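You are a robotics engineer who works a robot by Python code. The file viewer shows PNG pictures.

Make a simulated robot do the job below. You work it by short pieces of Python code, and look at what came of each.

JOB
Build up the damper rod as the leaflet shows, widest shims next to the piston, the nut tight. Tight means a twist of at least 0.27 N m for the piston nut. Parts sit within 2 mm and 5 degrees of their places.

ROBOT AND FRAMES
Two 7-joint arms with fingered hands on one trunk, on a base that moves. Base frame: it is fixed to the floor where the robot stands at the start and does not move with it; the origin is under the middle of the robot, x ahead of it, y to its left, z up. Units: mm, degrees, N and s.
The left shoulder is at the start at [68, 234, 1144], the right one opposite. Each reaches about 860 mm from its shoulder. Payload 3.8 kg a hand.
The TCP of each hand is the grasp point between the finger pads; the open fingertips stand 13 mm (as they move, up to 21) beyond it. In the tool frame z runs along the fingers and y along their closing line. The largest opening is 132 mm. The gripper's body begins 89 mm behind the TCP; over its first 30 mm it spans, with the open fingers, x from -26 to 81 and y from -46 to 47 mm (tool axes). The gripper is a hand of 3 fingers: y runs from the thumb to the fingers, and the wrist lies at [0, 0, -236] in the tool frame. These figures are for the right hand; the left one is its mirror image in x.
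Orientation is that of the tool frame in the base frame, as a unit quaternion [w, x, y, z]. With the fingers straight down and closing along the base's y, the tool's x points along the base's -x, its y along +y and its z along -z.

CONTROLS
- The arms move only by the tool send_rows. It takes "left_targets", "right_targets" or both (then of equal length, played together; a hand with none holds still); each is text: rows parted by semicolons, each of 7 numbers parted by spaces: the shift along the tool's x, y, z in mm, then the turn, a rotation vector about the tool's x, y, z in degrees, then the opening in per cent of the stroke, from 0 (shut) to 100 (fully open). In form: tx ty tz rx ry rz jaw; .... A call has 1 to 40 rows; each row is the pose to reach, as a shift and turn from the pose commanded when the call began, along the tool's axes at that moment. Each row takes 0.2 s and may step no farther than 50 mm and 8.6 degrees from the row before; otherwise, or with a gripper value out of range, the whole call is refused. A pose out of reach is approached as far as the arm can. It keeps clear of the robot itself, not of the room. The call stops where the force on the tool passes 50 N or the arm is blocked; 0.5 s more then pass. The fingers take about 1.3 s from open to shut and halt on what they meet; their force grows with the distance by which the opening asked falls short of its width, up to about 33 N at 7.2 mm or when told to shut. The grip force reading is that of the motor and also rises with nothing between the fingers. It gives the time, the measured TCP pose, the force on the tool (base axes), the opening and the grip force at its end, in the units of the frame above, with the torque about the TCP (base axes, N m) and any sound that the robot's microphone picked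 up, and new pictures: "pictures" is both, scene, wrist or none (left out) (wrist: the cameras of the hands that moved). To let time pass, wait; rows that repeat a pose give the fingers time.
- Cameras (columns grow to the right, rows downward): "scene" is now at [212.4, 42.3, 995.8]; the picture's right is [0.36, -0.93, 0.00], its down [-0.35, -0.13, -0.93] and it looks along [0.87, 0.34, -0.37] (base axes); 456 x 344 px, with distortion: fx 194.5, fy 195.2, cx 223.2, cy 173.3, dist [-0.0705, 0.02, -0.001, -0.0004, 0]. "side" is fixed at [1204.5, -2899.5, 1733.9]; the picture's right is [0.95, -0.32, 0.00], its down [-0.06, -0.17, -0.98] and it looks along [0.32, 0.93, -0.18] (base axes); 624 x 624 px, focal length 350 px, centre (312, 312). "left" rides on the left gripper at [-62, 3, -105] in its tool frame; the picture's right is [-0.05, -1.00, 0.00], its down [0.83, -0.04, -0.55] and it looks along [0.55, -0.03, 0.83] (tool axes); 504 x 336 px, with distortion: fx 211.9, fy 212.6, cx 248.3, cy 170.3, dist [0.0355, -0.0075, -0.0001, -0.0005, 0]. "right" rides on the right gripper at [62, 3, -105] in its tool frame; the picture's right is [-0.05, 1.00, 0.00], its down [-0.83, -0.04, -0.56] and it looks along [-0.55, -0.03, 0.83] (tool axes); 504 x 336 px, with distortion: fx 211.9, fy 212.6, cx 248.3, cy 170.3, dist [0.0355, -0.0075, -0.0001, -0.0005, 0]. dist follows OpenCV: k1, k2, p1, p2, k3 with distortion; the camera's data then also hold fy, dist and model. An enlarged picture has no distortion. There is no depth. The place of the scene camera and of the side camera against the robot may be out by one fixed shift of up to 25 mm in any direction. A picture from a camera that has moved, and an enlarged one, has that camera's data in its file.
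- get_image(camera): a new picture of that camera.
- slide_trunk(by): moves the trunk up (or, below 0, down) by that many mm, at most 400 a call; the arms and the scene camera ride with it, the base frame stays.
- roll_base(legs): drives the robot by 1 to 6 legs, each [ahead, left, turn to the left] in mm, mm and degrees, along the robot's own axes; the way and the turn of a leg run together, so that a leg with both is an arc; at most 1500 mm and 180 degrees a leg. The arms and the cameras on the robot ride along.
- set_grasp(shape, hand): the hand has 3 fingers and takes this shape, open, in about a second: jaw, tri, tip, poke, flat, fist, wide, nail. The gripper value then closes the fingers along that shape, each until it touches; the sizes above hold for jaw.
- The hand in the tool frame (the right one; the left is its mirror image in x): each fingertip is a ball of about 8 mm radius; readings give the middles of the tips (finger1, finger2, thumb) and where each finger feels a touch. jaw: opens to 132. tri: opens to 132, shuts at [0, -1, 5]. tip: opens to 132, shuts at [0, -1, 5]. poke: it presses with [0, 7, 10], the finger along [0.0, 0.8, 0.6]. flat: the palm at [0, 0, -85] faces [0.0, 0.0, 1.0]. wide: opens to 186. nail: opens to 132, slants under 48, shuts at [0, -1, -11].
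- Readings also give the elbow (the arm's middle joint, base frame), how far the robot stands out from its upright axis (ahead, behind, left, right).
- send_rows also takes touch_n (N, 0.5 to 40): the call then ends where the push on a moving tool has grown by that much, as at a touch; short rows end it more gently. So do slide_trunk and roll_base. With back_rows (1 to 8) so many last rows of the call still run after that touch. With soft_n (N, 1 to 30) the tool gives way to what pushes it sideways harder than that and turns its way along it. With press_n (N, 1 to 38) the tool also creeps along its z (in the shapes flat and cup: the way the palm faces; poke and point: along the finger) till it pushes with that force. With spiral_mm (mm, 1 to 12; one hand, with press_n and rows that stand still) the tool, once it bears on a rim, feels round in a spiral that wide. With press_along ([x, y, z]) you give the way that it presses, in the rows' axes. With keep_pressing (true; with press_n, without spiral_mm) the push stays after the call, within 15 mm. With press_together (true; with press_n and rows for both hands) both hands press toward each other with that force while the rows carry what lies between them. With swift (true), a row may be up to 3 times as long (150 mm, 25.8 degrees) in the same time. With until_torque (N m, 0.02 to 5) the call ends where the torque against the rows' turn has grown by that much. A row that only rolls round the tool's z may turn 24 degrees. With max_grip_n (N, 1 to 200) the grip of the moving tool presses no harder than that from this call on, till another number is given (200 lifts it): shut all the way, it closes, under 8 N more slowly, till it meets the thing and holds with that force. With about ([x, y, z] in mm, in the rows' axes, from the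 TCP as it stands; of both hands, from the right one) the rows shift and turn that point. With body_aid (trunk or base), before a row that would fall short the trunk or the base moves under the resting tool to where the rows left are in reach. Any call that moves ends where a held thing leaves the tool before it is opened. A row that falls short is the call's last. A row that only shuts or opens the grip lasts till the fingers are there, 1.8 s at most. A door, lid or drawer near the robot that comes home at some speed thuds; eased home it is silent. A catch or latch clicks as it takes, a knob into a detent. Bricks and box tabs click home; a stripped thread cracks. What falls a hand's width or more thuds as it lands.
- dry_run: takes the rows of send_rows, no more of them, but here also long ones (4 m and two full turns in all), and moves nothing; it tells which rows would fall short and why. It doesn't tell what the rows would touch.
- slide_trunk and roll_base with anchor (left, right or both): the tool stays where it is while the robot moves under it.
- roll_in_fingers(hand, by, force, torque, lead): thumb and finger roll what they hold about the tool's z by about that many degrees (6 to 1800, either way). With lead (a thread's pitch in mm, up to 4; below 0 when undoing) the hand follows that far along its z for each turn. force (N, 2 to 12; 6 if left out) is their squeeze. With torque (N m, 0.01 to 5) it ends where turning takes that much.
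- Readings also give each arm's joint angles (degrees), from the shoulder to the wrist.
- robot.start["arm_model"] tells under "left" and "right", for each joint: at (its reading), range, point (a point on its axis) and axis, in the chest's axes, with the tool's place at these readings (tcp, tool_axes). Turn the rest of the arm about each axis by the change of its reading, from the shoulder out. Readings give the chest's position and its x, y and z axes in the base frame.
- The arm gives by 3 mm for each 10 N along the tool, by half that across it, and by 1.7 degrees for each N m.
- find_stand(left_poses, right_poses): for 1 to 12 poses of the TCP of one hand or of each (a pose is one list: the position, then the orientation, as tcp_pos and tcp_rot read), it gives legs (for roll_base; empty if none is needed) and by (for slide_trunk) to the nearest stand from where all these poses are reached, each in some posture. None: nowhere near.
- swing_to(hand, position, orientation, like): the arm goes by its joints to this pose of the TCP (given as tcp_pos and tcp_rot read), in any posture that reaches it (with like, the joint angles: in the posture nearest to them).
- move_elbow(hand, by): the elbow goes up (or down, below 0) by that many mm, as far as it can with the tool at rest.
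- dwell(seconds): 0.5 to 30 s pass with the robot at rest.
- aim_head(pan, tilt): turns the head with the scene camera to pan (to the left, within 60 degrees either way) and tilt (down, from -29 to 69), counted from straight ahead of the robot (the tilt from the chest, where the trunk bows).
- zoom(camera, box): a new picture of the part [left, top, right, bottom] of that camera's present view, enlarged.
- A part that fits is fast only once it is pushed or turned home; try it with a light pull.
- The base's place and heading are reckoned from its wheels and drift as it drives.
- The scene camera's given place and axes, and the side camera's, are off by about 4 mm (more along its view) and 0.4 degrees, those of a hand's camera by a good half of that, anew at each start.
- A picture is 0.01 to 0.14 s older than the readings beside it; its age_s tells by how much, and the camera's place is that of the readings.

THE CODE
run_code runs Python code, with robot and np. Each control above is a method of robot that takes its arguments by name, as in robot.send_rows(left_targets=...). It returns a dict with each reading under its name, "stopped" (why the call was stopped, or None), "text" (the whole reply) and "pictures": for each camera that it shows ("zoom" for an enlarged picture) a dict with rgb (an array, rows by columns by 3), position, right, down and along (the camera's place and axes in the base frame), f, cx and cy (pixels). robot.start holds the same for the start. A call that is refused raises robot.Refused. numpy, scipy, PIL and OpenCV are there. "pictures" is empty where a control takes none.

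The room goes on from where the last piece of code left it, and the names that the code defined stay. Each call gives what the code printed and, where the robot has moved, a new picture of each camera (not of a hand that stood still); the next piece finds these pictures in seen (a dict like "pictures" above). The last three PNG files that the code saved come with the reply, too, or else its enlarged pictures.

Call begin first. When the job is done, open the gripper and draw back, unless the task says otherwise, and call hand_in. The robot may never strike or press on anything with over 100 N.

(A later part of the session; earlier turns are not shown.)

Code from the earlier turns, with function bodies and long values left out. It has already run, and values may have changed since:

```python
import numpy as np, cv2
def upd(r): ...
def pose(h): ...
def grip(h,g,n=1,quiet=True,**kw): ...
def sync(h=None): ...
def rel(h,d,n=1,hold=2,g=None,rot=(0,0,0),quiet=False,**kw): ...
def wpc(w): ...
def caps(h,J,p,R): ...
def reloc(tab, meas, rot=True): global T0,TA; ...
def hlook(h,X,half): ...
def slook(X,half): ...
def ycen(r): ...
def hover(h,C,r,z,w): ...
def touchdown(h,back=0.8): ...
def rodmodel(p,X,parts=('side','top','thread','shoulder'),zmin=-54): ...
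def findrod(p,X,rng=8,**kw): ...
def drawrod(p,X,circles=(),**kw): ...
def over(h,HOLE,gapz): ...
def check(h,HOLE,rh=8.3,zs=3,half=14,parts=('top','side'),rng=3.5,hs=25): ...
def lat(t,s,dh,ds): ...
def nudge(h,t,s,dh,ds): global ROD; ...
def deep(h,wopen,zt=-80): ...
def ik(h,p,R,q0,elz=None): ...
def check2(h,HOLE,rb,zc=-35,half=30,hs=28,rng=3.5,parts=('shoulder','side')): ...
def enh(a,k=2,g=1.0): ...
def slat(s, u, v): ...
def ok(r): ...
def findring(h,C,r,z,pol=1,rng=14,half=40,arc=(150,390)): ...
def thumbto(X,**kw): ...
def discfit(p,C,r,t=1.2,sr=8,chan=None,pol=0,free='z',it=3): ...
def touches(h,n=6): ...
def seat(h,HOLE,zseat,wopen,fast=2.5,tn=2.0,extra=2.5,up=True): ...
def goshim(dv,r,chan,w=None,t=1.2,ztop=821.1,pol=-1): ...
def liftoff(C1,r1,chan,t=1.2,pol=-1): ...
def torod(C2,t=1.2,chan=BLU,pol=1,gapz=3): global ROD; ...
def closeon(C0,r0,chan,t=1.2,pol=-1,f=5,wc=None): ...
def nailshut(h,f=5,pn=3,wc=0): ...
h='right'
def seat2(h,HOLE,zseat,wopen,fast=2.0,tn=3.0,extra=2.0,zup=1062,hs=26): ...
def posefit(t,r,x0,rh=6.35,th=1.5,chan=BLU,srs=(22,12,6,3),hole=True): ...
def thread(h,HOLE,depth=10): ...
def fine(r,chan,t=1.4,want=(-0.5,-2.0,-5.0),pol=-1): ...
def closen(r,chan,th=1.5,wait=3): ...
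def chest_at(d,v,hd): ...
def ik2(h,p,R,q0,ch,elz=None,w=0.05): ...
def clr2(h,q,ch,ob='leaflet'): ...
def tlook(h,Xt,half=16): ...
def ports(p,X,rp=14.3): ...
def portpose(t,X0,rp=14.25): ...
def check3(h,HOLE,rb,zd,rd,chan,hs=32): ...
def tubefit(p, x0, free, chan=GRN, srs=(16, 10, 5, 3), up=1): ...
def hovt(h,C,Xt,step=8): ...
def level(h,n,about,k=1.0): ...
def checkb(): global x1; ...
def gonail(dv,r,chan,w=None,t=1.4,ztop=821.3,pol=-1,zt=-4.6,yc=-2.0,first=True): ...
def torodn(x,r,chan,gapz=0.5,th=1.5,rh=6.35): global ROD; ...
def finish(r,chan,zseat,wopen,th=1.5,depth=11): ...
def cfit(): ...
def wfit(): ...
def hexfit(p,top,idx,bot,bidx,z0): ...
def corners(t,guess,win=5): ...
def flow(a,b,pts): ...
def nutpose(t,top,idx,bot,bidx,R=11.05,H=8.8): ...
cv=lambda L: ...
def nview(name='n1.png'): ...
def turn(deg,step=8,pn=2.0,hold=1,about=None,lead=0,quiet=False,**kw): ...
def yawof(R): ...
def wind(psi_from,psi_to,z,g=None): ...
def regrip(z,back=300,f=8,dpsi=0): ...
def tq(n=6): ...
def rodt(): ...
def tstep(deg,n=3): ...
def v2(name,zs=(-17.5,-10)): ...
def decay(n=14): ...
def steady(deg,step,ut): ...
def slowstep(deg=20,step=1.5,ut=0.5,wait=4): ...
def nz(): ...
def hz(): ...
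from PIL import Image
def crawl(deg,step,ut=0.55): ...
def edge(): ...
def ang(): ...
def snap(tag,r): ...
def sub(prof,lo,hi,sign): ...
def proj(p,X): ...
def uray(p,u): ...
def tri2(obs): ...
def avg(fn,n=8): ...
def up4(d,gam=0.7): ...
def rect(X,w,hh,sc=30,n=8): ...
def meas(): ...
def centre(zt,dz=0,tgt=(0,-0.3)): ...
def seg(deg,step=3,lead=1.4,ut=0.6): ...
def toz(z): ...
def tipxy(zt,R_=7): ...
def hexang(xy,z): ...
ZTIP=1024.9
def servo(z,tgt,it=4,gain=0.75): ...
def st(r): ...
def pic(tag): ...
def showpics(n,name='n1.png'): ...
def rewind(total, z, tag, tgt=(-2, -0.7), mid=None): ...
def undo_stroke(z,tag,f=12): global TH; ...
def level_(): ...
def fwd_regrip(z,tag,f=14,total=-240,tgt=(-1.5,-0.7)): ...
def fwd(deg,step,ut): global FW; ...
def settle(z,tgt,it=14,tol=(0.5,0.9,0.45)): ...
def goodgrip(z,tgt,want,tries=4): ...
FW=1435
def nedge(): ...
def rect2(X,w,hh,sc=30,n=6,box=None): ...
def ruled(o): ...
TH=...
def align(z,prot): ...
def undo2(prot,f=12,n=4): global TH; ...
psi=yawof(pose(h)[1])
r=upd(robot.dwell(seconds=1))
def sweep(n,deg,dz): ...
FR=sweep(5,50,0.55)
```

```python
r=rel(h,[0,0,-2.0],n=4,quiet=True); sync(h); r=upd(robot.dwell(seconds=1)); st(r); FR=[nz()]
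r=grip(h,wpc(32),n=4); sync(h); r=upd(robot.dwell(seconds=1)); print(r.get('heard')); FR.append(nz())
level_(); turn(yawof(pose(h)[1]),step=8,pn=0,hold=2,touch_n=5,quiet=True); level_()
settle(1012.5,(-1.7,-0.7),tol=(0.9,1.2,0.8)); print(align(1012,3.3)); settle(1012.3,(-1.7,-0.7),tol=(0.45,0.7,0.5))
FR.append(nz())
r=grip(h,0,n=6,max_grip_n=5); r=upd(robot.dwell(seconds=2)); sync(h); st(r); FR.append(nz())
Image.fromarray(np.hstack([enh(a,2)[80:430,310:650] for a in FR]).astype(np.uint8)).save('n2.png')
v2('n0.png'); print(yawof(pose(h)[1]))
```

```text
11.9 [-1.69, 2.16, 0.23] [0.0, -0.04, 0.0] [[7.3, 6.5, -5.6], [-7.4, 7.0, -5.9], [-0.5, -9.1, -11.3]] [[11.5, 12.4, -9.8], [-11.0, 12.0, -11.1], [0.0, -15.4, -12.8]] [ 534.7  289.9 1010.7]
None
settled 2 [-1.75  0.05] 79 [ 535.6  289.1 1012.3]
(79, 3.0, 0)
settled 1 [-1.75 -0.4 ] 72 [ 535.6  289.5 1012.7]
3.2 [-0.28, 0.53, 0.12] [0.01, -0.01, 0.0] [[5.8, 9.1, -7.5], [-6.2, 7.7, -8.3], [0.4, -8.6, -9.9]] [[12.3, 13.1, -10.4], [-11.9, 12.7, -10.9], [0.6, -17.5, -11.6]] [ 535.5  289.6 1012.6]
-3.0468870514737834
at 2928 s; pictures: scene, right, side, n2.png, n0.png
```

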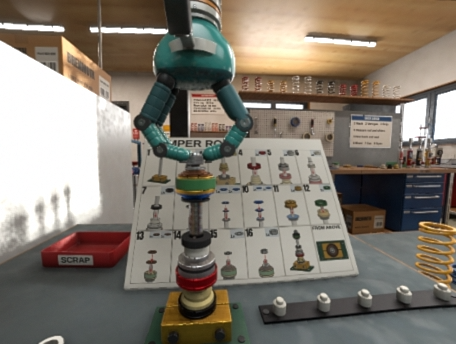

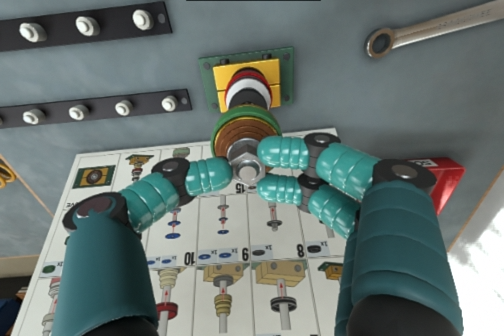

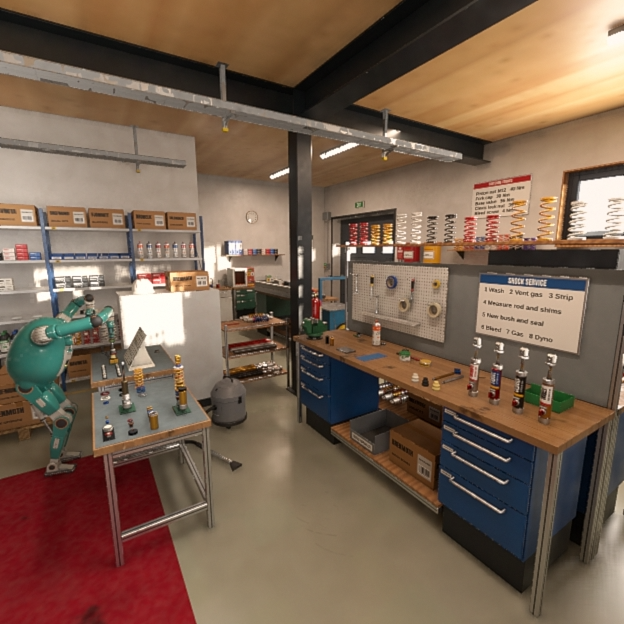

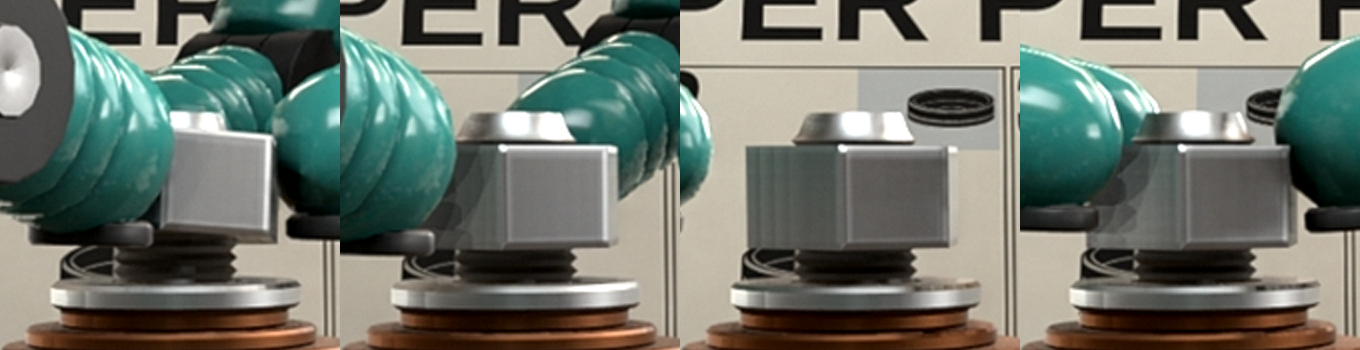

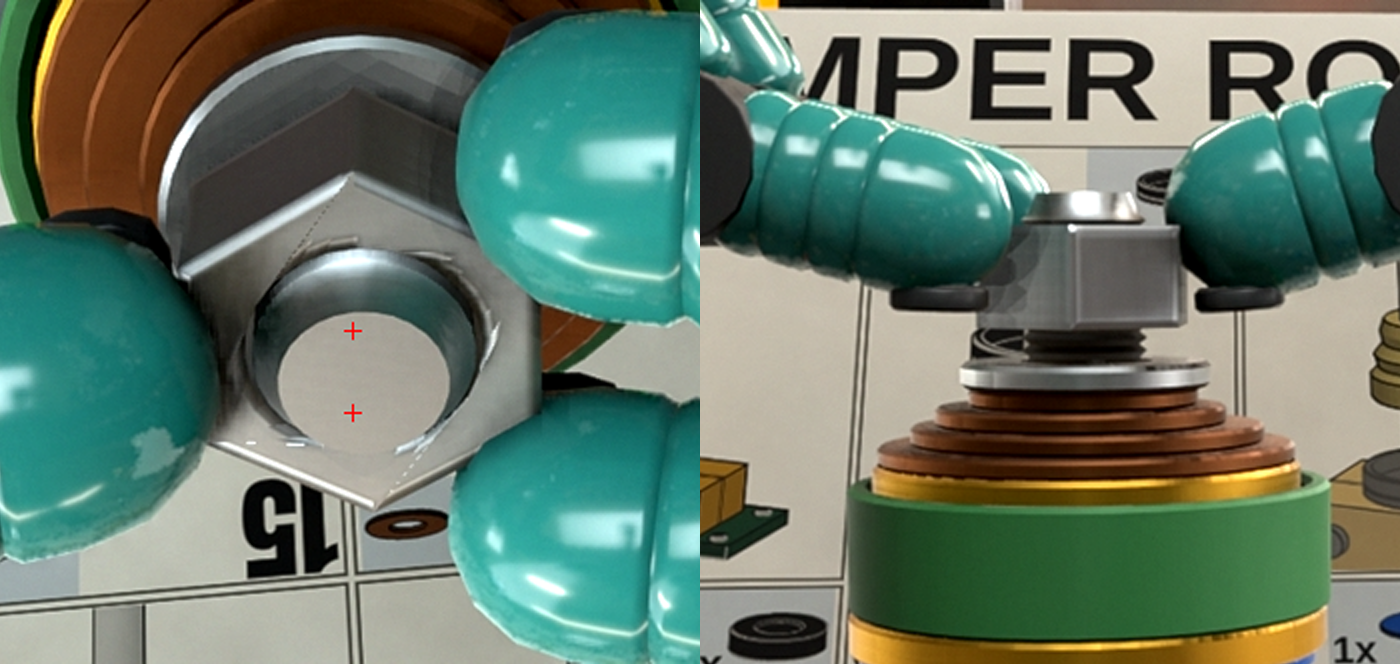

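```python
r=seg(-40,step=4,lead=3); r=seg(-85,step=4,lead=4.0*360/85); r=upd(robot.dwell(seconds=1)); st(r)
FR=[nz()]+sweep(5,50,0.55)
Image.fromarray(np.hstack([enh(a,2)[80:430,360:600] for a in FR]).astype(np.uint8)).save('n2.png')
v2('n0.png')
```

```text
psi 37.0 p [ 536.5  292.5 1012.3] Tz -0.11 F [7.3, 7.4, 1.0] gf 5.1 fy [ 14.5   9.2 -15.6] q7 -50.6 stop None heard None
psi 121.7 p [ 534.   290.1 1015.9] Tz -0.08 F [-0.3, 1.3, 1.9] gf 4.9 fy [ 11.3  11.  -16.6] q7 -134.7 stop None heard None
5.0 [-0.34, 2.43, 2.08] [0.01, 0.0, -0.04] [[7.7, 6.3, -3.5], [-7.1, 6.8, -3.7], [-0.7, -9.7, -7.3]] [[11.7, 11.3, -12.2], [-11.9, 11.0, -11.2], [-0.1, -16.6, -12.0]] [ 534.   290.1 1016. ]
psi 71.9 p [ 533.6  290.3 1017.1] Tz 0.01 F [-3.2, -1.7, 2.2] gf 4.9 fy [ 11.6  13.  -15.8] q7 -85.2 stop None heard None
     meanF [-3.05, -0.7, 1.59] None
psi 21.5 p [ 533.2  290.7 1016.9] Tz 0.0 F [-2.7, -0.4, 3.9] gf 5.2 fy [ 11.6  11.6 -15.8] q7 -35.2 stop None heard None
     meanF [-2.62, -0.04, 3.04] None
psi -28.4 p [ 535.   290.  1016.7] Tz -0.02 F [-2.9, 2.4, 5.3] gf 5.1 fy [ 11.   11.6 -15.8] q7 14.4 stop None heard None
     meanF [-3.0, 1.63, 4.19] None
psi -78.4 p [ 535.4  290.7 1015.7] Tz 0.03 F [0.5, 2.1, 5.9] gf 4.6 fy [ 11.   11.6 -15.8] q7 63.5 stop None heard None
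     meanF [-0.18, 2.7, 4.41] None
psi -128.2 p [ 535.9  290.6 1015.9] Tz 0.01 F [0.8, 2.3, 4.5] gf 5.4 fy [ 11.   11.6 -16.8] q7 112.3 stop None heard None
     meanF [1.34, 2.94, 3.94] None
at 2955 s; pictures: scene, right, side, n2.png, n0.png
```

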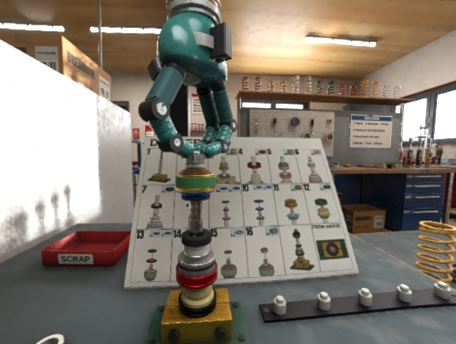

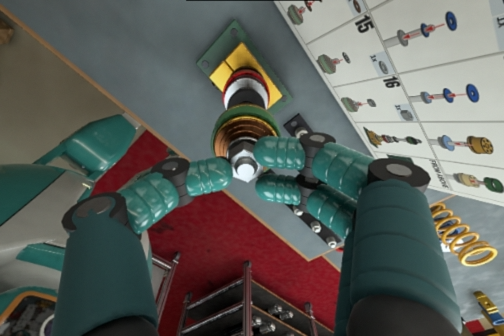

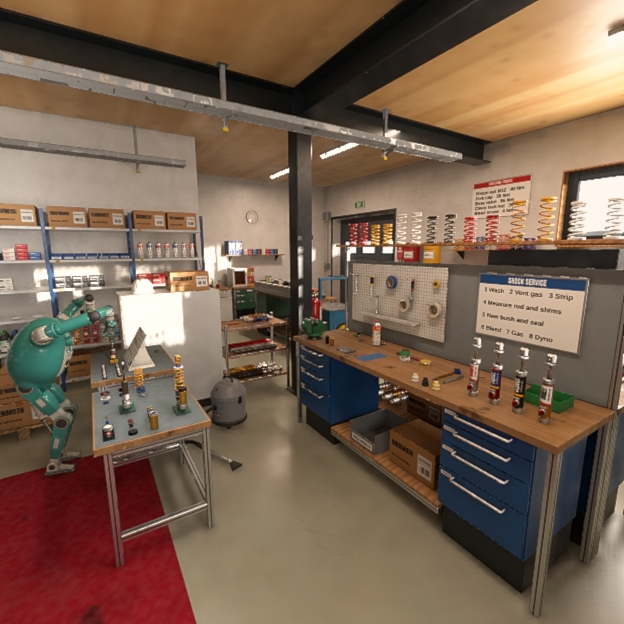

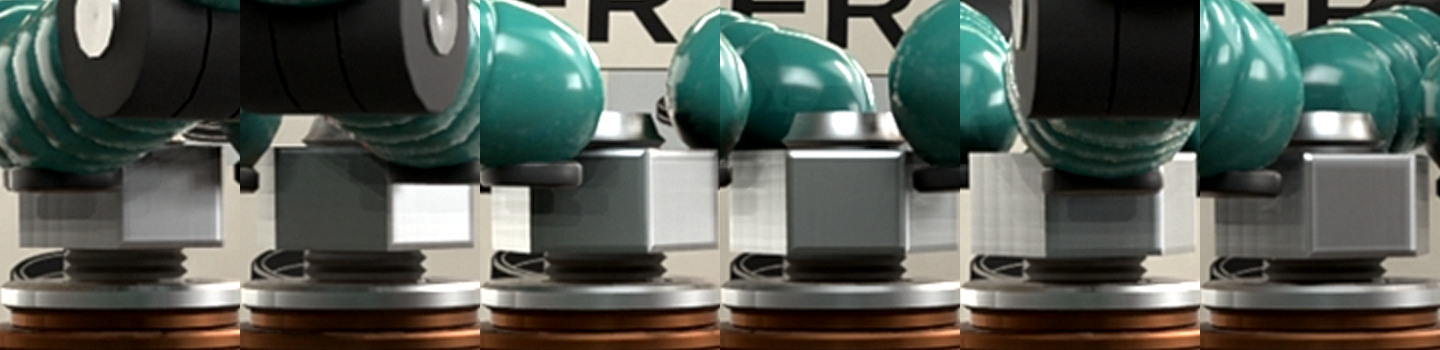

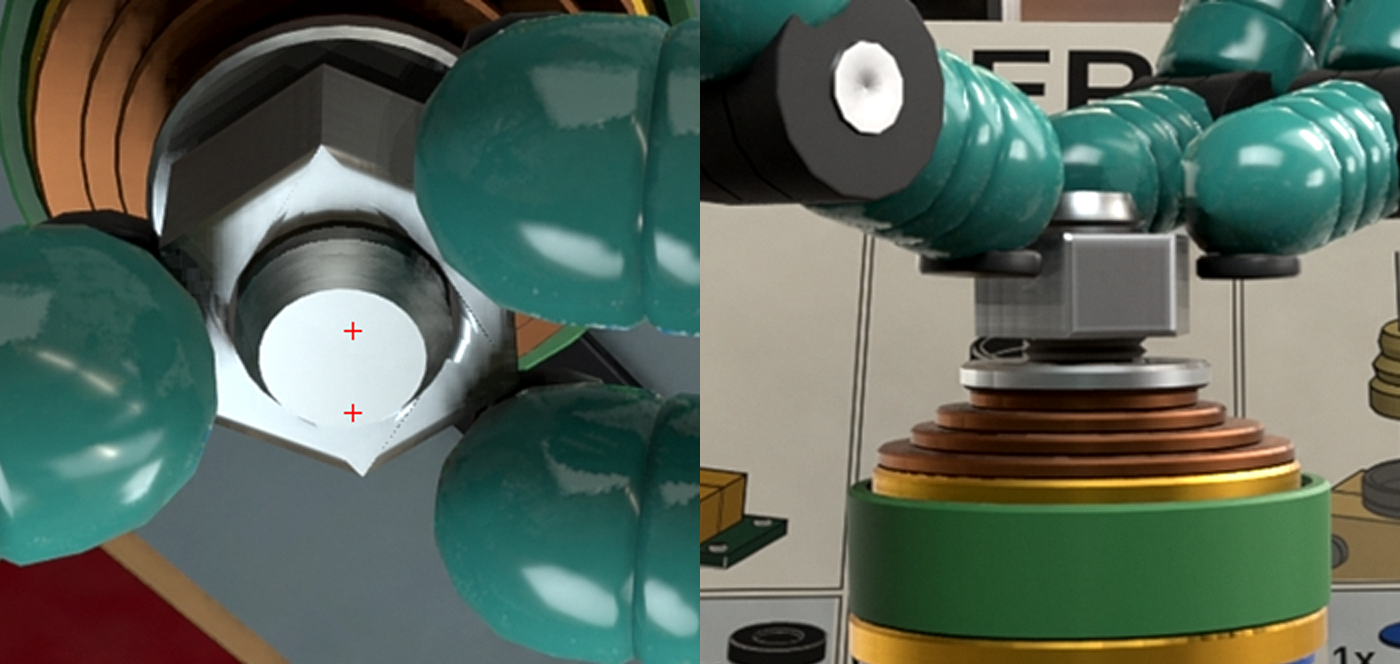

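```python
def fwd2(f=12,n=4,deg=60,step=7,ut=0.15,psi_to=134):
    global FW
    prot=3.3+FW/288.; z=max(1015.5-prot,1007.9)
    grip(h,wpc(32),n=4); sync(h); rel(h,[0,0,1.5],n=2,quiet=True); level_()
    psi=yawof(pose(h)[1]); tot=60*np.floor((psi_to+6-psi)/60)
    turn(psi,step=8,pn=0,hold=2,touch_n=5,quiet=True); pic(f'{round(FW)} fwd')
    turn(-tot-psi,step=8,pn=0,hold=2,touch_n=5,quiet=True); level_()
    settle(z+0.3,(-1.6,-0.7),tol=(0.9,1.2,0.8)); a=align(z,prot); FW+=a[1]; print('hex',a,yawof(pose(h)[1]))
    settle(z,(-1.6,-0.7),tol=(0.6,1.0,0.6))
    r=grip(h,0,n=4,max_grip_n=8); r=grip(h,0,n=5,max_grip_n=f); r=upd(robot.dwell(seconds=1)); sync(h); st(r)
    for i in range(n):
        r=fwd(deg,step,ut)
        if r['bad'] or r['right_joint angles'][6]>140: break
    return r
FW=250; FC=[]
for k in range(3):
    r=fwd2()
    if r['bad']: break
print(FW); showpics(2); v2('n0.png')
```

```text
settled 6 [-1.3  -0.55] 43 [ 533.9  290.8 1011.2]
hex (63, -2.0, -0.5) 113.63412001905358
settled 0 [-1.3 -0.4] 45 [ 533.8  290.8 1011.2]
8.8 [-0.32, -1.41, 0.21] [-0.08, -0.02, 0.0] [[6.6, 8.9, -5.1], [-8.0, 7.3, -6.1], [0.6, -9.6, -10.8]] [[12.1, 14.3, -11.3], [-11.5, 10.3, -10.7], [0.2, -16.1, -11.8]] [ 533.6  290.5 1011.3]
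psi 53.7 p [ 534.   290.7 1011.1] Tz 0.02 F [0.0, -3.0, 0.0] gf 12.2 fy [ 13.   10.3 -16.1] q7 -66.9 stop None heard None
psi -6.3 p [ 534.9  291.8 1010.8] Tz 0.02 F [0.6, -4.5, -0.7] gf 11.8 fy [ 13.   10.3 -16.1] q7 -7.1 stop None heard None
psi -66.3 p [ 535.8  290.9 1010.2] Tz 0.02 F [-0.2, -5.1, 0.6] gf 12.2 fy [ 13.   10.3 -16.9] q7 51.8 stop None heard None
psi -126.1 p [ 535.1  289.7 1009.4] Tz 0.0 F [-0.1, -6.8, 1.5] gf 12.6 fy [ 13.   12.1 -15.8] q7 111.0 stop None heard None
settled 3 [-1.45 -0.4 ] 42 [ 535.7  289.9 1010.5]
hex (62, -1.0, 1) 113.83879244387572
settled 0 [-1.45 -0.4 ] 44 [ 535.8  289.9 1010.5]
8.8 [-0.76, -1.03, 0.3] [0.0, 0.02, -0.02] [[7.3, 8.6, -5.1], [-7.3, 7.2, -4.9], [-0.5, -10.0, -10.7]] [[12.5, 12.7, -9.5], [-12.7, 11.9, -9.9], [0.3, -15.7, -11.8]] [ 535.5  289.5 1010.6]
psi 53.6 p [ 535.4  289.8 1010.1] Tz 0.04 F [0.3, 0.1, 0.8] gf 8.5 fy [ 12.7  11.9 -15.7] q7 -66.6 stop None heard None
psi -6.5 p [ 535.   291.5 1009.6] Tz 0.04 F [2.8, -0.2, 0.9] gf 11.9 fy [ 11.8  11.9 -16.2] q7 -7.0 stop None heard None
psi -66.4 p [ 534.6  290.3 1009.5] Tz 0.01 F [2.9, -0.7, 1.4] gf 12.0 fy [ 13.5  11.9 -16. ] q7 52.6 stop None heard None
psi -126.5 p [ 534.6  290.  1009.5] Tz 0.02 F [0.7, -3.7, 1.2] gf 11.9 fy [ 13.5  11.5 -16.6] q7 111.8 stop None heard None
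settled 2 [-1.45 -0.55] 42 [ 535.1  290.8 1009.8]
hex (64, -2.0, 1) 115.78569070471107
settled 0 [-1.45 -0.55] 42 [ 535.1  290.8 1009.8]
8.0 [-0.76, -0.3, -0.19] [-0.04, 0.01, -0.01] [[6.6, 7.6, -4.6], [-6.9, 7.8, -5.5], [0.2, -8.8, -9.8]] [[11.8, 12.9, -10.2], [-12.3, 11.4, -11.3], [0.1, -15.3, -11.5]] [ 535.   290.5 1010.1]
psi 55.6 p [ 534.8  290.7 1009.8] Tz 0.03 F [-0.1, -0.9, 2.2] gf 11.6 fy [ 11.3  11.  -15.3] q7 -68.5 stop None heard None
psi -4.4 p [ 535.3  290.9 1009.6] Tz -0.03 F [0.6, 0.2, 0.1] gf 8.3 fy [ 11.3  11.  -15.3] q7 -9.1 stop None heard None
psi -64.2 p [ 535.8  290.8 1009.8] Tz 0.01 F [0.5, -2.6, 0.0] gf 12.0 fy [ 12.4  11.  -17.8] q7 50.4 stop None heard None
psi -124.2 p [ 534.7  290.2 1009.2] Tz 0.02 F [0.1, -3.3, 2.2] gf 11.9 fy [ 11.5  11.  -17.2] q7 109.6 stop None heard None
965.147530274186
at 3049 s; pictures: scene, right, side, n1.png, n0.png
```

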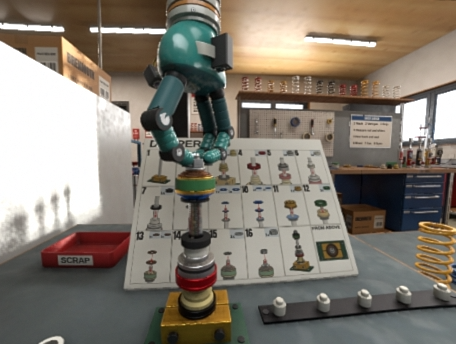

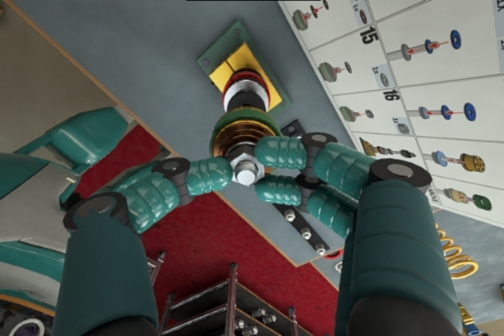

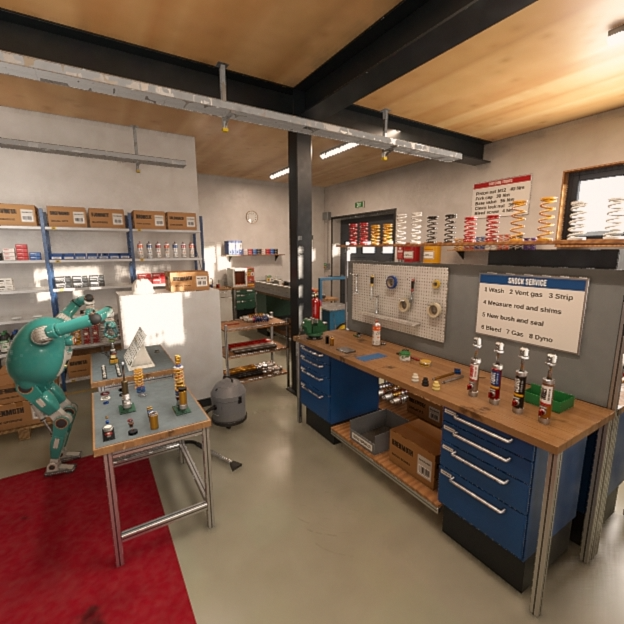

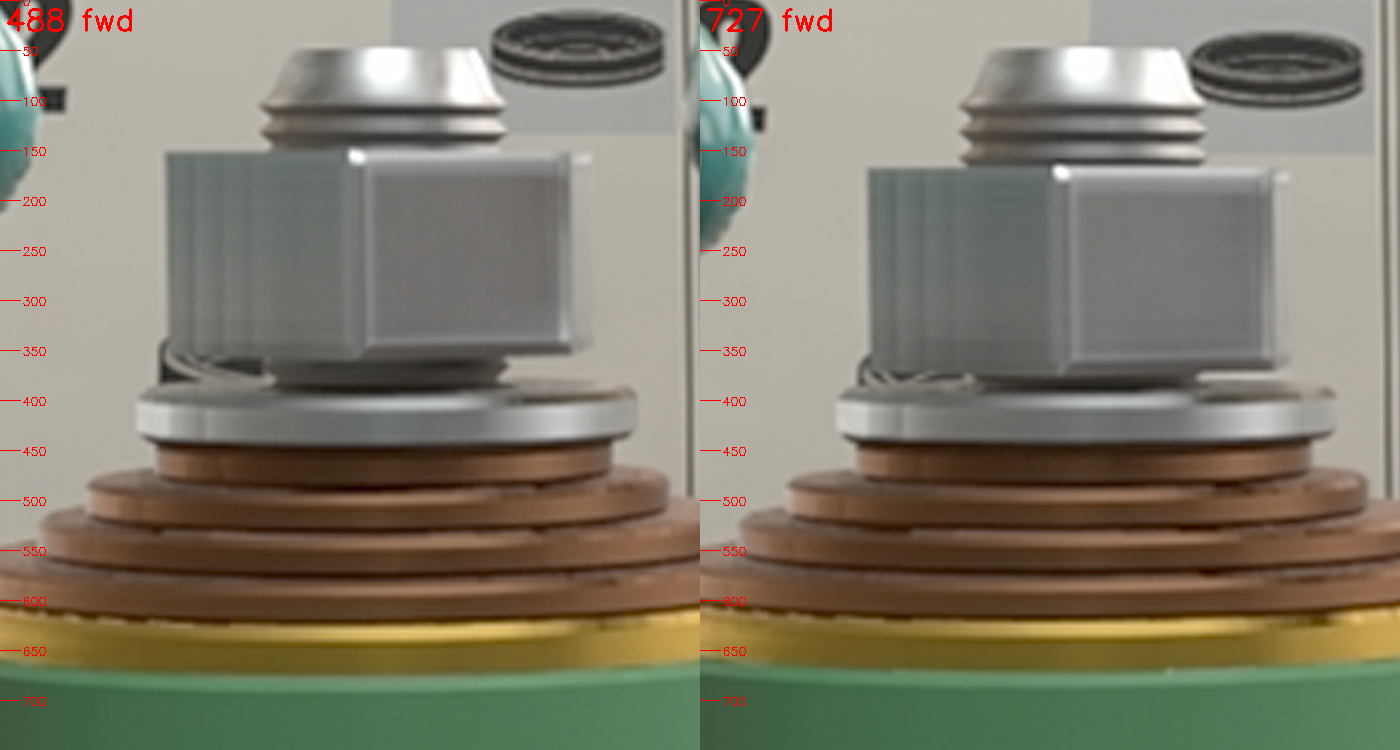

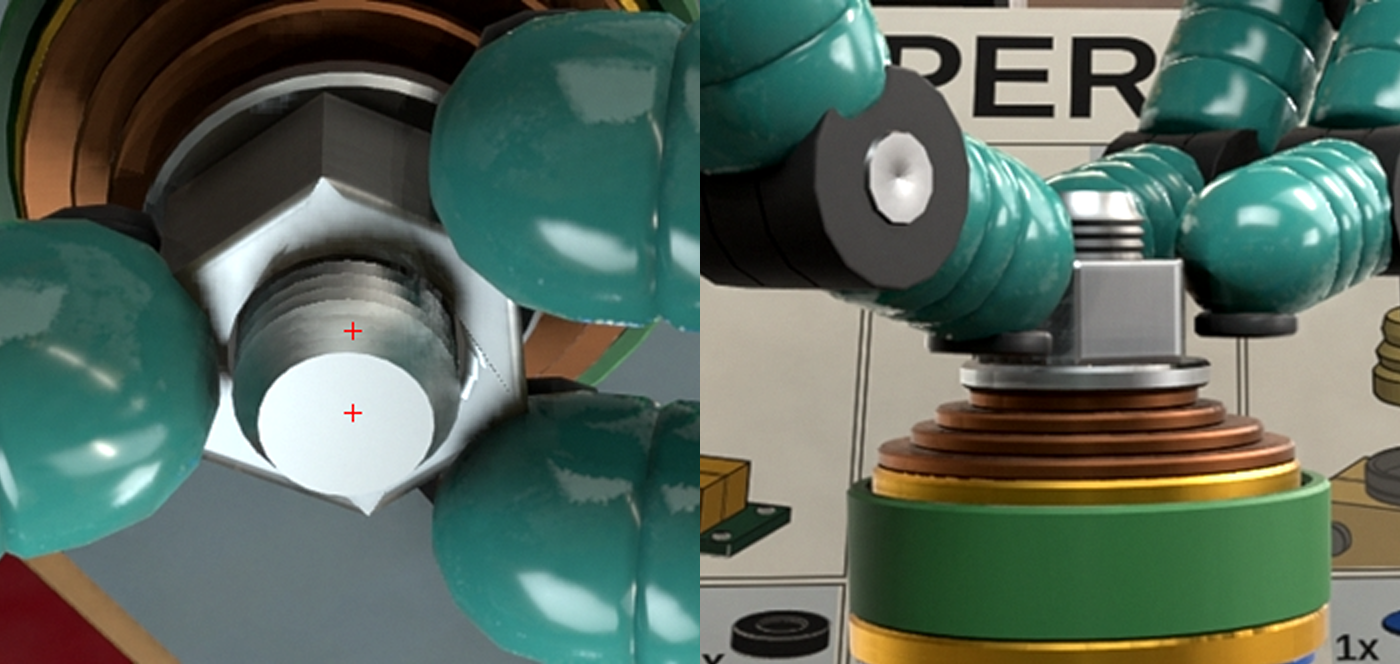

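```python
r=fwd2(f=20,n=6,deg=40,step=6,ut=0.25)
def firm(psi_to,z):
    global FW
    prot=min(3.3+FW/288.,8.3)
    grip(h,wpc(32),n=4); sync(h); rel(h,[0,0,1.5],n=2,quiet=True); level_()
    psi=yawof(pose(h)[1]); tot=60*np.round((psi_to-psi)/60)
    turn(psi,step=8,pn=0,hold=2,touch_n=5,quiet=True); pic(f'{round(FW)} fwd')
    if abs(tot+psi)>0.5: turn(-tot-psi,step=8,pn=0,hold=2,touch_n=5,quiet=True)
    level_()
    settle(z+0.8,(-1.8,-0.7),tol=(0.9,1.2,0.8)); a=align(z,prot); FW+=a[1]; print('hex',a,yawof(pose(h)[1]))
    return goodgrip(z,(-1.8,-0.7),(0,4.5))
if not r['bad']:
    okg=firm(60,1007.9); print(okg,FW)
    if okg:
        for i in range(9):
            r=fwd(20,3,0.45)
            if r['bad']: break
print(FW); v2('n0.png')
```

```text
settled 2 [-1.6  -1.15] 53 [ 534.7  290.1 1008.4]
hex (70, -2.5, -1) 118.45069591944343
settled 0 [-1.45 -1.15] 53 [ 534.7  290.1 1008.4]
20.0 [0.05, -0.23, 0.57] [-0.02, 0.04, 0.03] [[7.7, 6.9, -4.5], [-6.8, 7.4, -4.1], [0.2, -10.6, -8.1]] [[12.5, 12.0, -11.0], [-11.7, 11.1, -10.7], [-0.1, -15.7, -11.6]] [ 534.7  290.  1008.6]
psi 78.3 p [ 534.6  290.2 1008.7] Tz 0.05 F [0.3, -2.1, 0.1] gf 20.2 fy [ 11.7  11.1 -15.7] q7 -91.5 stop None heard None
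psi 38.4 p [ 534.5  290.5 1008.6] Tz 0.02 F [0.7, -3.0, 0.5] gf 19.7 fy [ 11.7  11.1 -15.7] q7 -52.2 stop None heard None
psi -1.8 p [ 535.2  291.5 1009.2] Tz 0.04 F [-0.9, -1.7, 0.4] gf 19.6 fy [ 11.7  11.1 -15.7] q7 -12.6 stop None heard None
psi -41.6 p [ 535.5  291.7 1008.9] Tz 0.11 F [-0.7, -1.4, 1.9] gf 20.1 fy [ 10.3  11.1 -15.7] q7 26.7 stop None heard None
psi -81.5 p [ 534.6  290.8 1009.2] Tz 0.08 F [-0.4, 0.7, 0.5] gf 20.1 fy [ 10.9  11.1 -15.7] q7 66.2 stop None heard None
psi -121.5 p [ 534.8  290.5 1009. ] Tz 0.14 F [0.6, -1.0, 0.3] gf 20.1 fy [ 10.9  11.1 -15.7] q7 105.6 stop None heard None
settled 3 [-1.9  -0.85] 43 [ 535.   290.4 1009.1]
hex (65, -3.5, -0.5) 61.85439213281602
settled 1 [-1.9  -0.85] 32 [ 534.6  291.2 1008.3]
22.6 [-0.37, -0.57, -0.04] [0.0, 0.05, -0.01] [[6.3, 8.2, -3.4], [-6.2, 7.0, -3.8], [-0.7, -9.9, -9.9]] [[11.7, 12.5, -10.1], [-11.7, 12.0, -10.4], [-0.5, -16.0, -11.8]] [ 534.4  291.  1008.3]
True 1199.11214116177
psi 42.3 p [ 534.2  291.  1008.2] Tz 0.13 F [0.9, 0.2, 0.2] gf 32.0 fy [ 11.8  10.9 -16. ] q7 -55.7 stop None heard None
psi 22.2 p [ 534.4  290.9 1008.4] Tz 0.14 F [-1.5, -1.1, -0.9] gf 31.7 fy [ 11.7  12.  -16. ] q7 -36.2 stop None heard None
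psi 2.3 p [ 534.4  290.9 1008.4] Tz 0.19 F [-0.4, 0.1, -0.2] gf 32.3 fy [ 11.7  12.  -16. ] q7 -16.2 stop None heard None
psi -17.6 p [ 534.5  291.  1008.3] Tz 0.24 F [-2.6, -1.2, -1.0] gf 31.9 fy [ 11.7  12.  -16. ] q7 3.4 stop None heard None
psi -37.5 p [ 534.6  291.  1008.3] Tz 0.23 F [-2.8, -1.0, 0.4] gf 32.4 fy [ 11.7  12.  -16. ] q7 23.2 stop None heard None
psi -57.4 p [ 534.7  291.2 1008.3] Tz 0.25 F [-3.7, -0.1, -1.1] gf 31.7 fy [ 10.8  12.  -15.8] q7 42.8 stop None heard None
psi -77.5 p [ 534.9  291.6 1008.1] Tz 0.31 F [-2.4, 2.1, 0.2] gf 32.0 fy [ 10.8  12.  -15.8] q7 62.6 stop None heard None
psi -97.9 p [ 535.1  291.  1008.8] Tz 0.16 F [-1.5, -0.9, -0.1] gf 32.2 fy [  2.9   9.2 -12.9] q7 82.7 stop None heard None
psi -117.5 p [ 534.   290.4 1007.7] Tz 0.32 F [0.1, 0.2, 0.7] gf 32.2 fy [  2.9   9.2 -12.9] q7 101.7 stop None heard None
1378.4744382851825
at 3119 s; pictures: scene, right, side, n0.png
```

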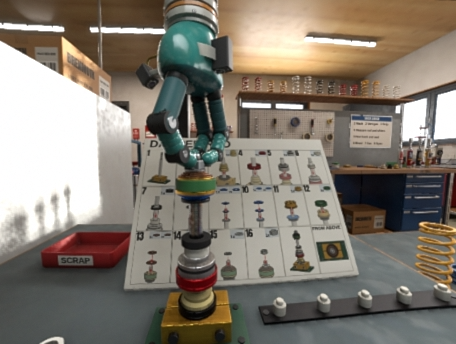

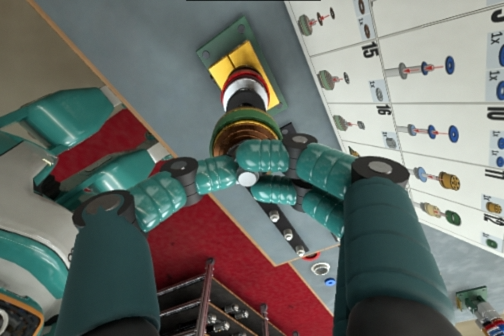

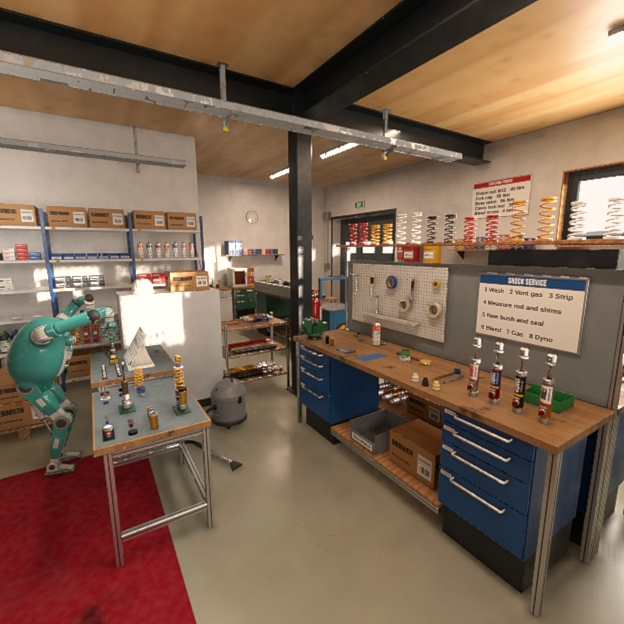

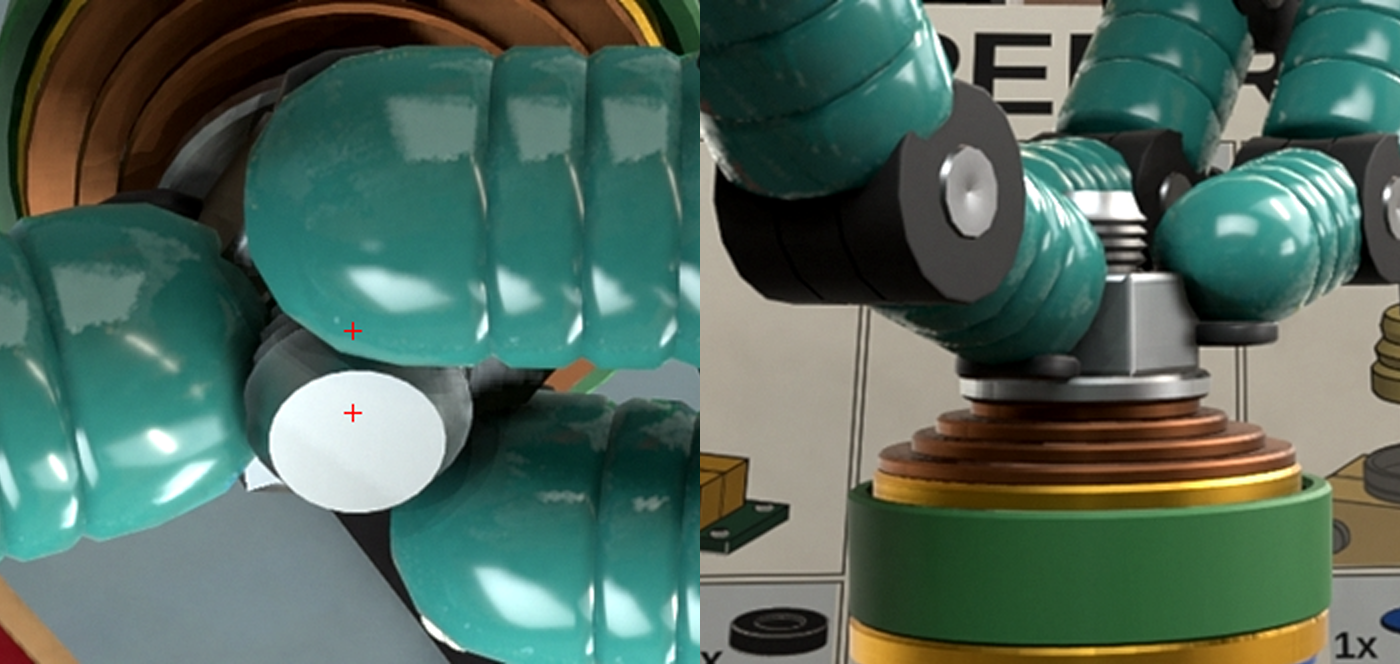

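```python
grip(h,wpc(32),n=5); sync(h); rel(h,[0,0,2],n=2,quiet=True); level_()
turn(yawof(pose(h)[1]),step=8,pn=0,hold=2,touch_n=5,quiet=True); level_(); pic('after slip')
settle(1008.3,(-1.8,-0.7),tol=(0.9,1.2,0.8)); xy,_=tipxy(pose(h)[0][2]-ZTIP); a=hexang(xy,pose(h)[0][2]-ZTIP+8.0); print(a,yawof(pose(h)[1]))
psn=yawof(pose(h)[1])-a[1]; psn=psn+60*np.round((45-psn)/60)
turn(yawof(pose(h)[1])-psn,step=8,pn=0,hold=2,touch_n=5,quiet=True); level_()
okg=goodgrip(1007.1,(-1.5,-0.7),(2.2,5.2)); print(okg,yawof(pose(h)[1]))
showpics(1); v2('n0.png')
```

```text
settled 8 [-2.35 -1.  ] 64 [ 535.3  290.6 1008.1]
(83, -26.0, -0.5) -0.4014032059167505
settled 1 [-1.9  -1.15] 52 [ 534.5  290.8 1006.9]
32.7 [0.33, -0.45, 1.62] [0.05, 0.01, -0.02] [[6.7, 7.0, -4.3], [-6.8, 6.9, -3.9], [-1.8, -9.7, -8.5]] [[11.9, 11.9, -10.6], [-11.6, 11.8, -10.2], [0.2, -16.1, -12.5]] [ 534.5  290.7 1007.4]
settled 1 [-1.15 -0.7 ] 42 [ 534.5  290.6 1007.1]
32.2 [1.88, 2.83, 0.19] [0.1, 0.09, -0.04] [[7.4, 9.3, -3.9], [-7.0, 3.2, -3.1], [-0.4, -9.5, -8.6]] [[12.2, 14.0, -9.8], [-12.6, 8.4, -10.1], [-0.2, -14.3, -11.5]] [ 536.3  292.9 1008.4]
settled 3 [-1.6 -0.7] 41 [ 536.4  290.  1007.5]
22.7 [-0.14, 0.63, 1.28] [0.05, 0.08, 0.03] [[6.8, 8.3, -4.8], [-7.4, 5.0, -3.0], [0.0, -9.8, -9.1]] [[12.0, 13.0, -9.9], [-12.4, 10.0, -9.8], [-0.2, -16.6, -11.3]] [ 535.3  291.8 1006.8]
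True 25.868042233415252
at 3171 s; pictures: scene, right, side, n1.png, n0.png
```

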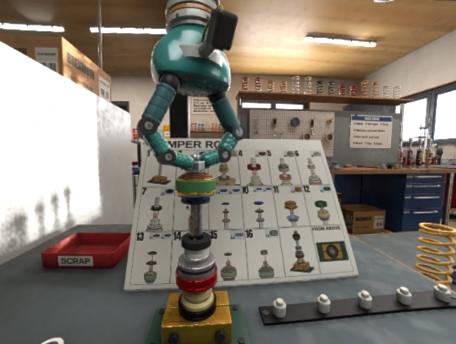

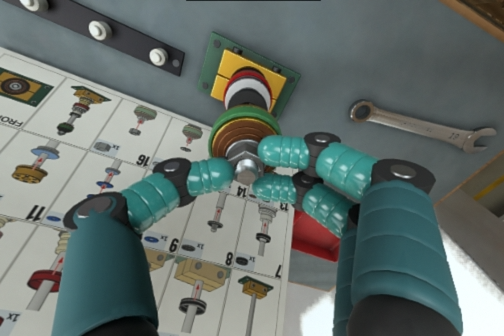

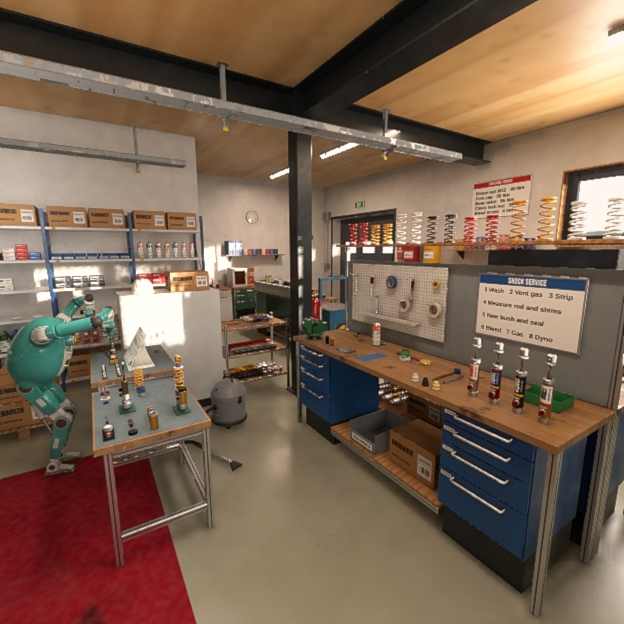

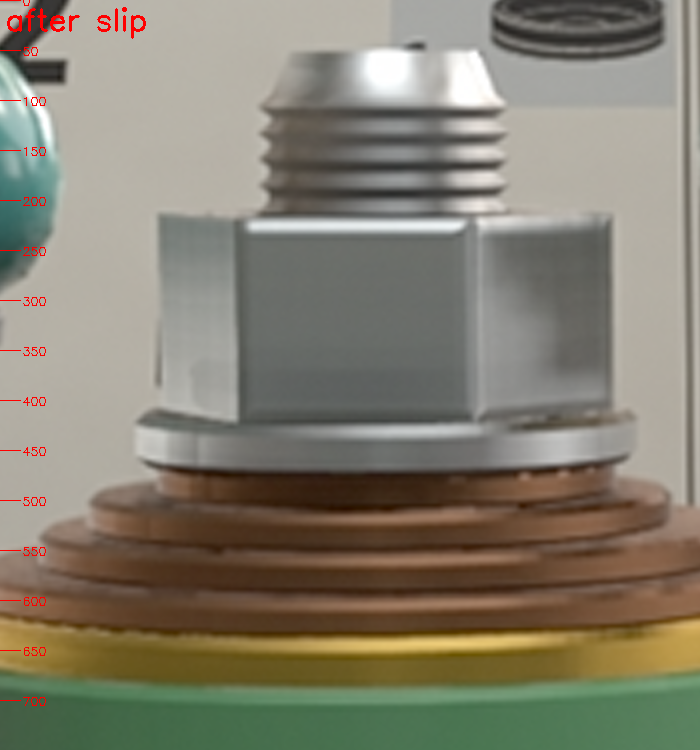

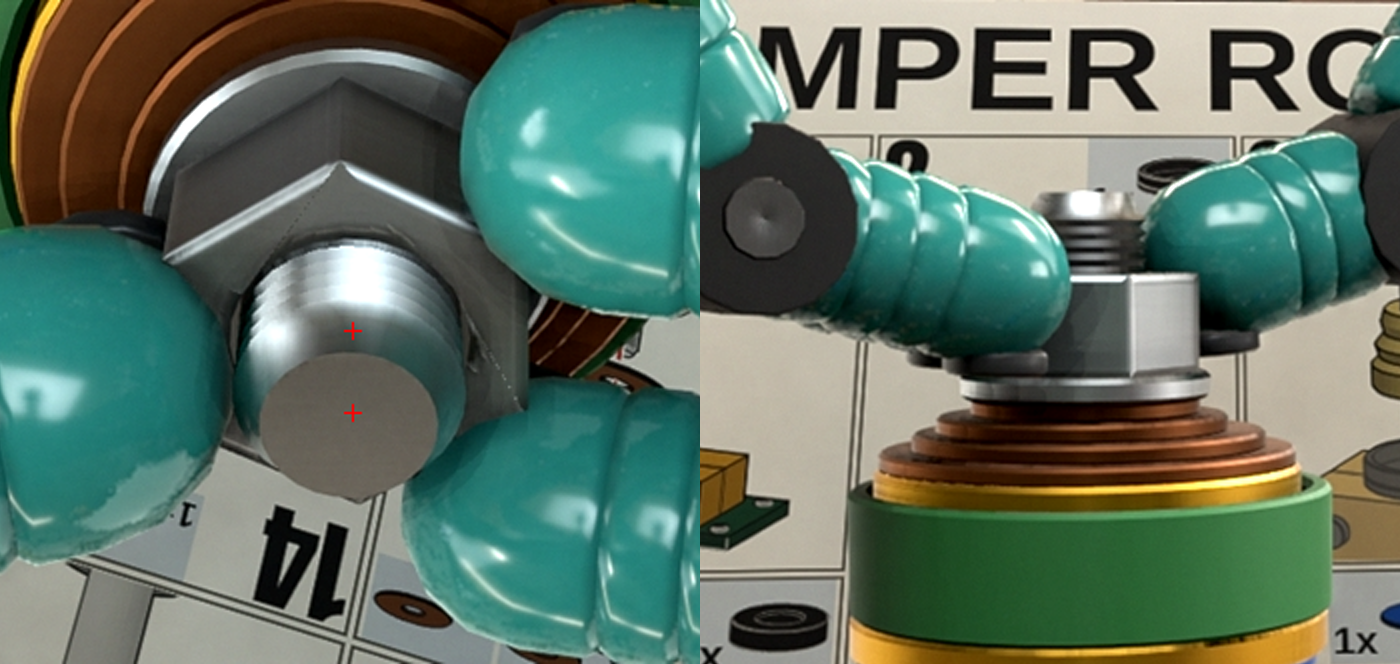

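```python
FW=1355
for i in range(10):
    r=fwd(13,0.45,0.42)
    r2=upd(robot.dwell(seconds=2.5)); T=tq(3)[2]; print('    rest',T.round(3),r2.get('heard'))
    ft=np.array(r2['right_fingertips'])
    if r['bad'] or T>0.25 or ft[0,1]<9: break
xy,_=tipxy(pose(h)[0][2]-ZTIP); print(FW,xy,hexang(xy,pose(h)[0][2]-ZTIP+8.3))
v2('n0.png')
```

```text
psi 13.2 p [ 535.3  291.7 1006.8] Tz 0.18 F [0.2, 0.2, 3.2] gf 31.8 fy [ 12.8  10.  -16.6] q7 -27.3 stop None heard None
    rest 0.087 None
psi 0.4 p [ 535.3  291.6 1006.8] Tz 0.31 F [1.0, 0.6, -0.5] gf 32.3 fy [ 12.9  10.  -16.6] q7 -14.3 stop None heard None
    rest 0.126 None
psi -12.7 p [ 535.5  291.4 1006.8] Tz 0.25 F [0.1, 1.9, 1.5] gf 32.4 fy [ 12.9  10.1 -15.7] q7 -1.3 stop None heard None
    rest 0.127 None
psi -25.3 p [ 536.1  290.9 1007.4] Tz 0.27 F [-1.5, -1.2, 1.2] gf 32.0 fy [ 12.9  10.1 -15.7] q7 11.3 stop None heard None
    rest 0.113 None
psi -38.4 p [ 536.1  290.7 1007.4] Tz 0.3 F [-0.2, 0.0, 2.9] gf 32.1 fy [ 12.9  10.1 -15.7] q7 23.8 stop None heard None
    rest 0.113 None
psi -51.6 p [ 536.1  290.5 1007.4] Tz 0.28 F [-0.4, -0.9, 2.3] gf 31.9 fy [ 12.9  10.1 -15.7] q7 36.9 stop None heard None
    rest 0.117 None
psi -64.7 p [ 535.8  288.9 1007.4] Tz 0.3 F [0.3, -2.6, 2.7] gf 31.5 fy [ 13.1  10.1 -15.8] q7 50.1 stop None heard None
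    rest 0.119 None
psi -77.2 p [ 534.7  290.9 1007. ] Tz 0.4 F [-2.4, 2.1, 2.5] gf 32.6 fy [ 11.6  11.8 -15.8] q7 62.0 stop None heard None
    rest 0.407 None
1455.9554464666628 [-2.65 -0.85] (62, 0.0, -1)
at 3262 s; pictures: scene, right, side, n0.png
```

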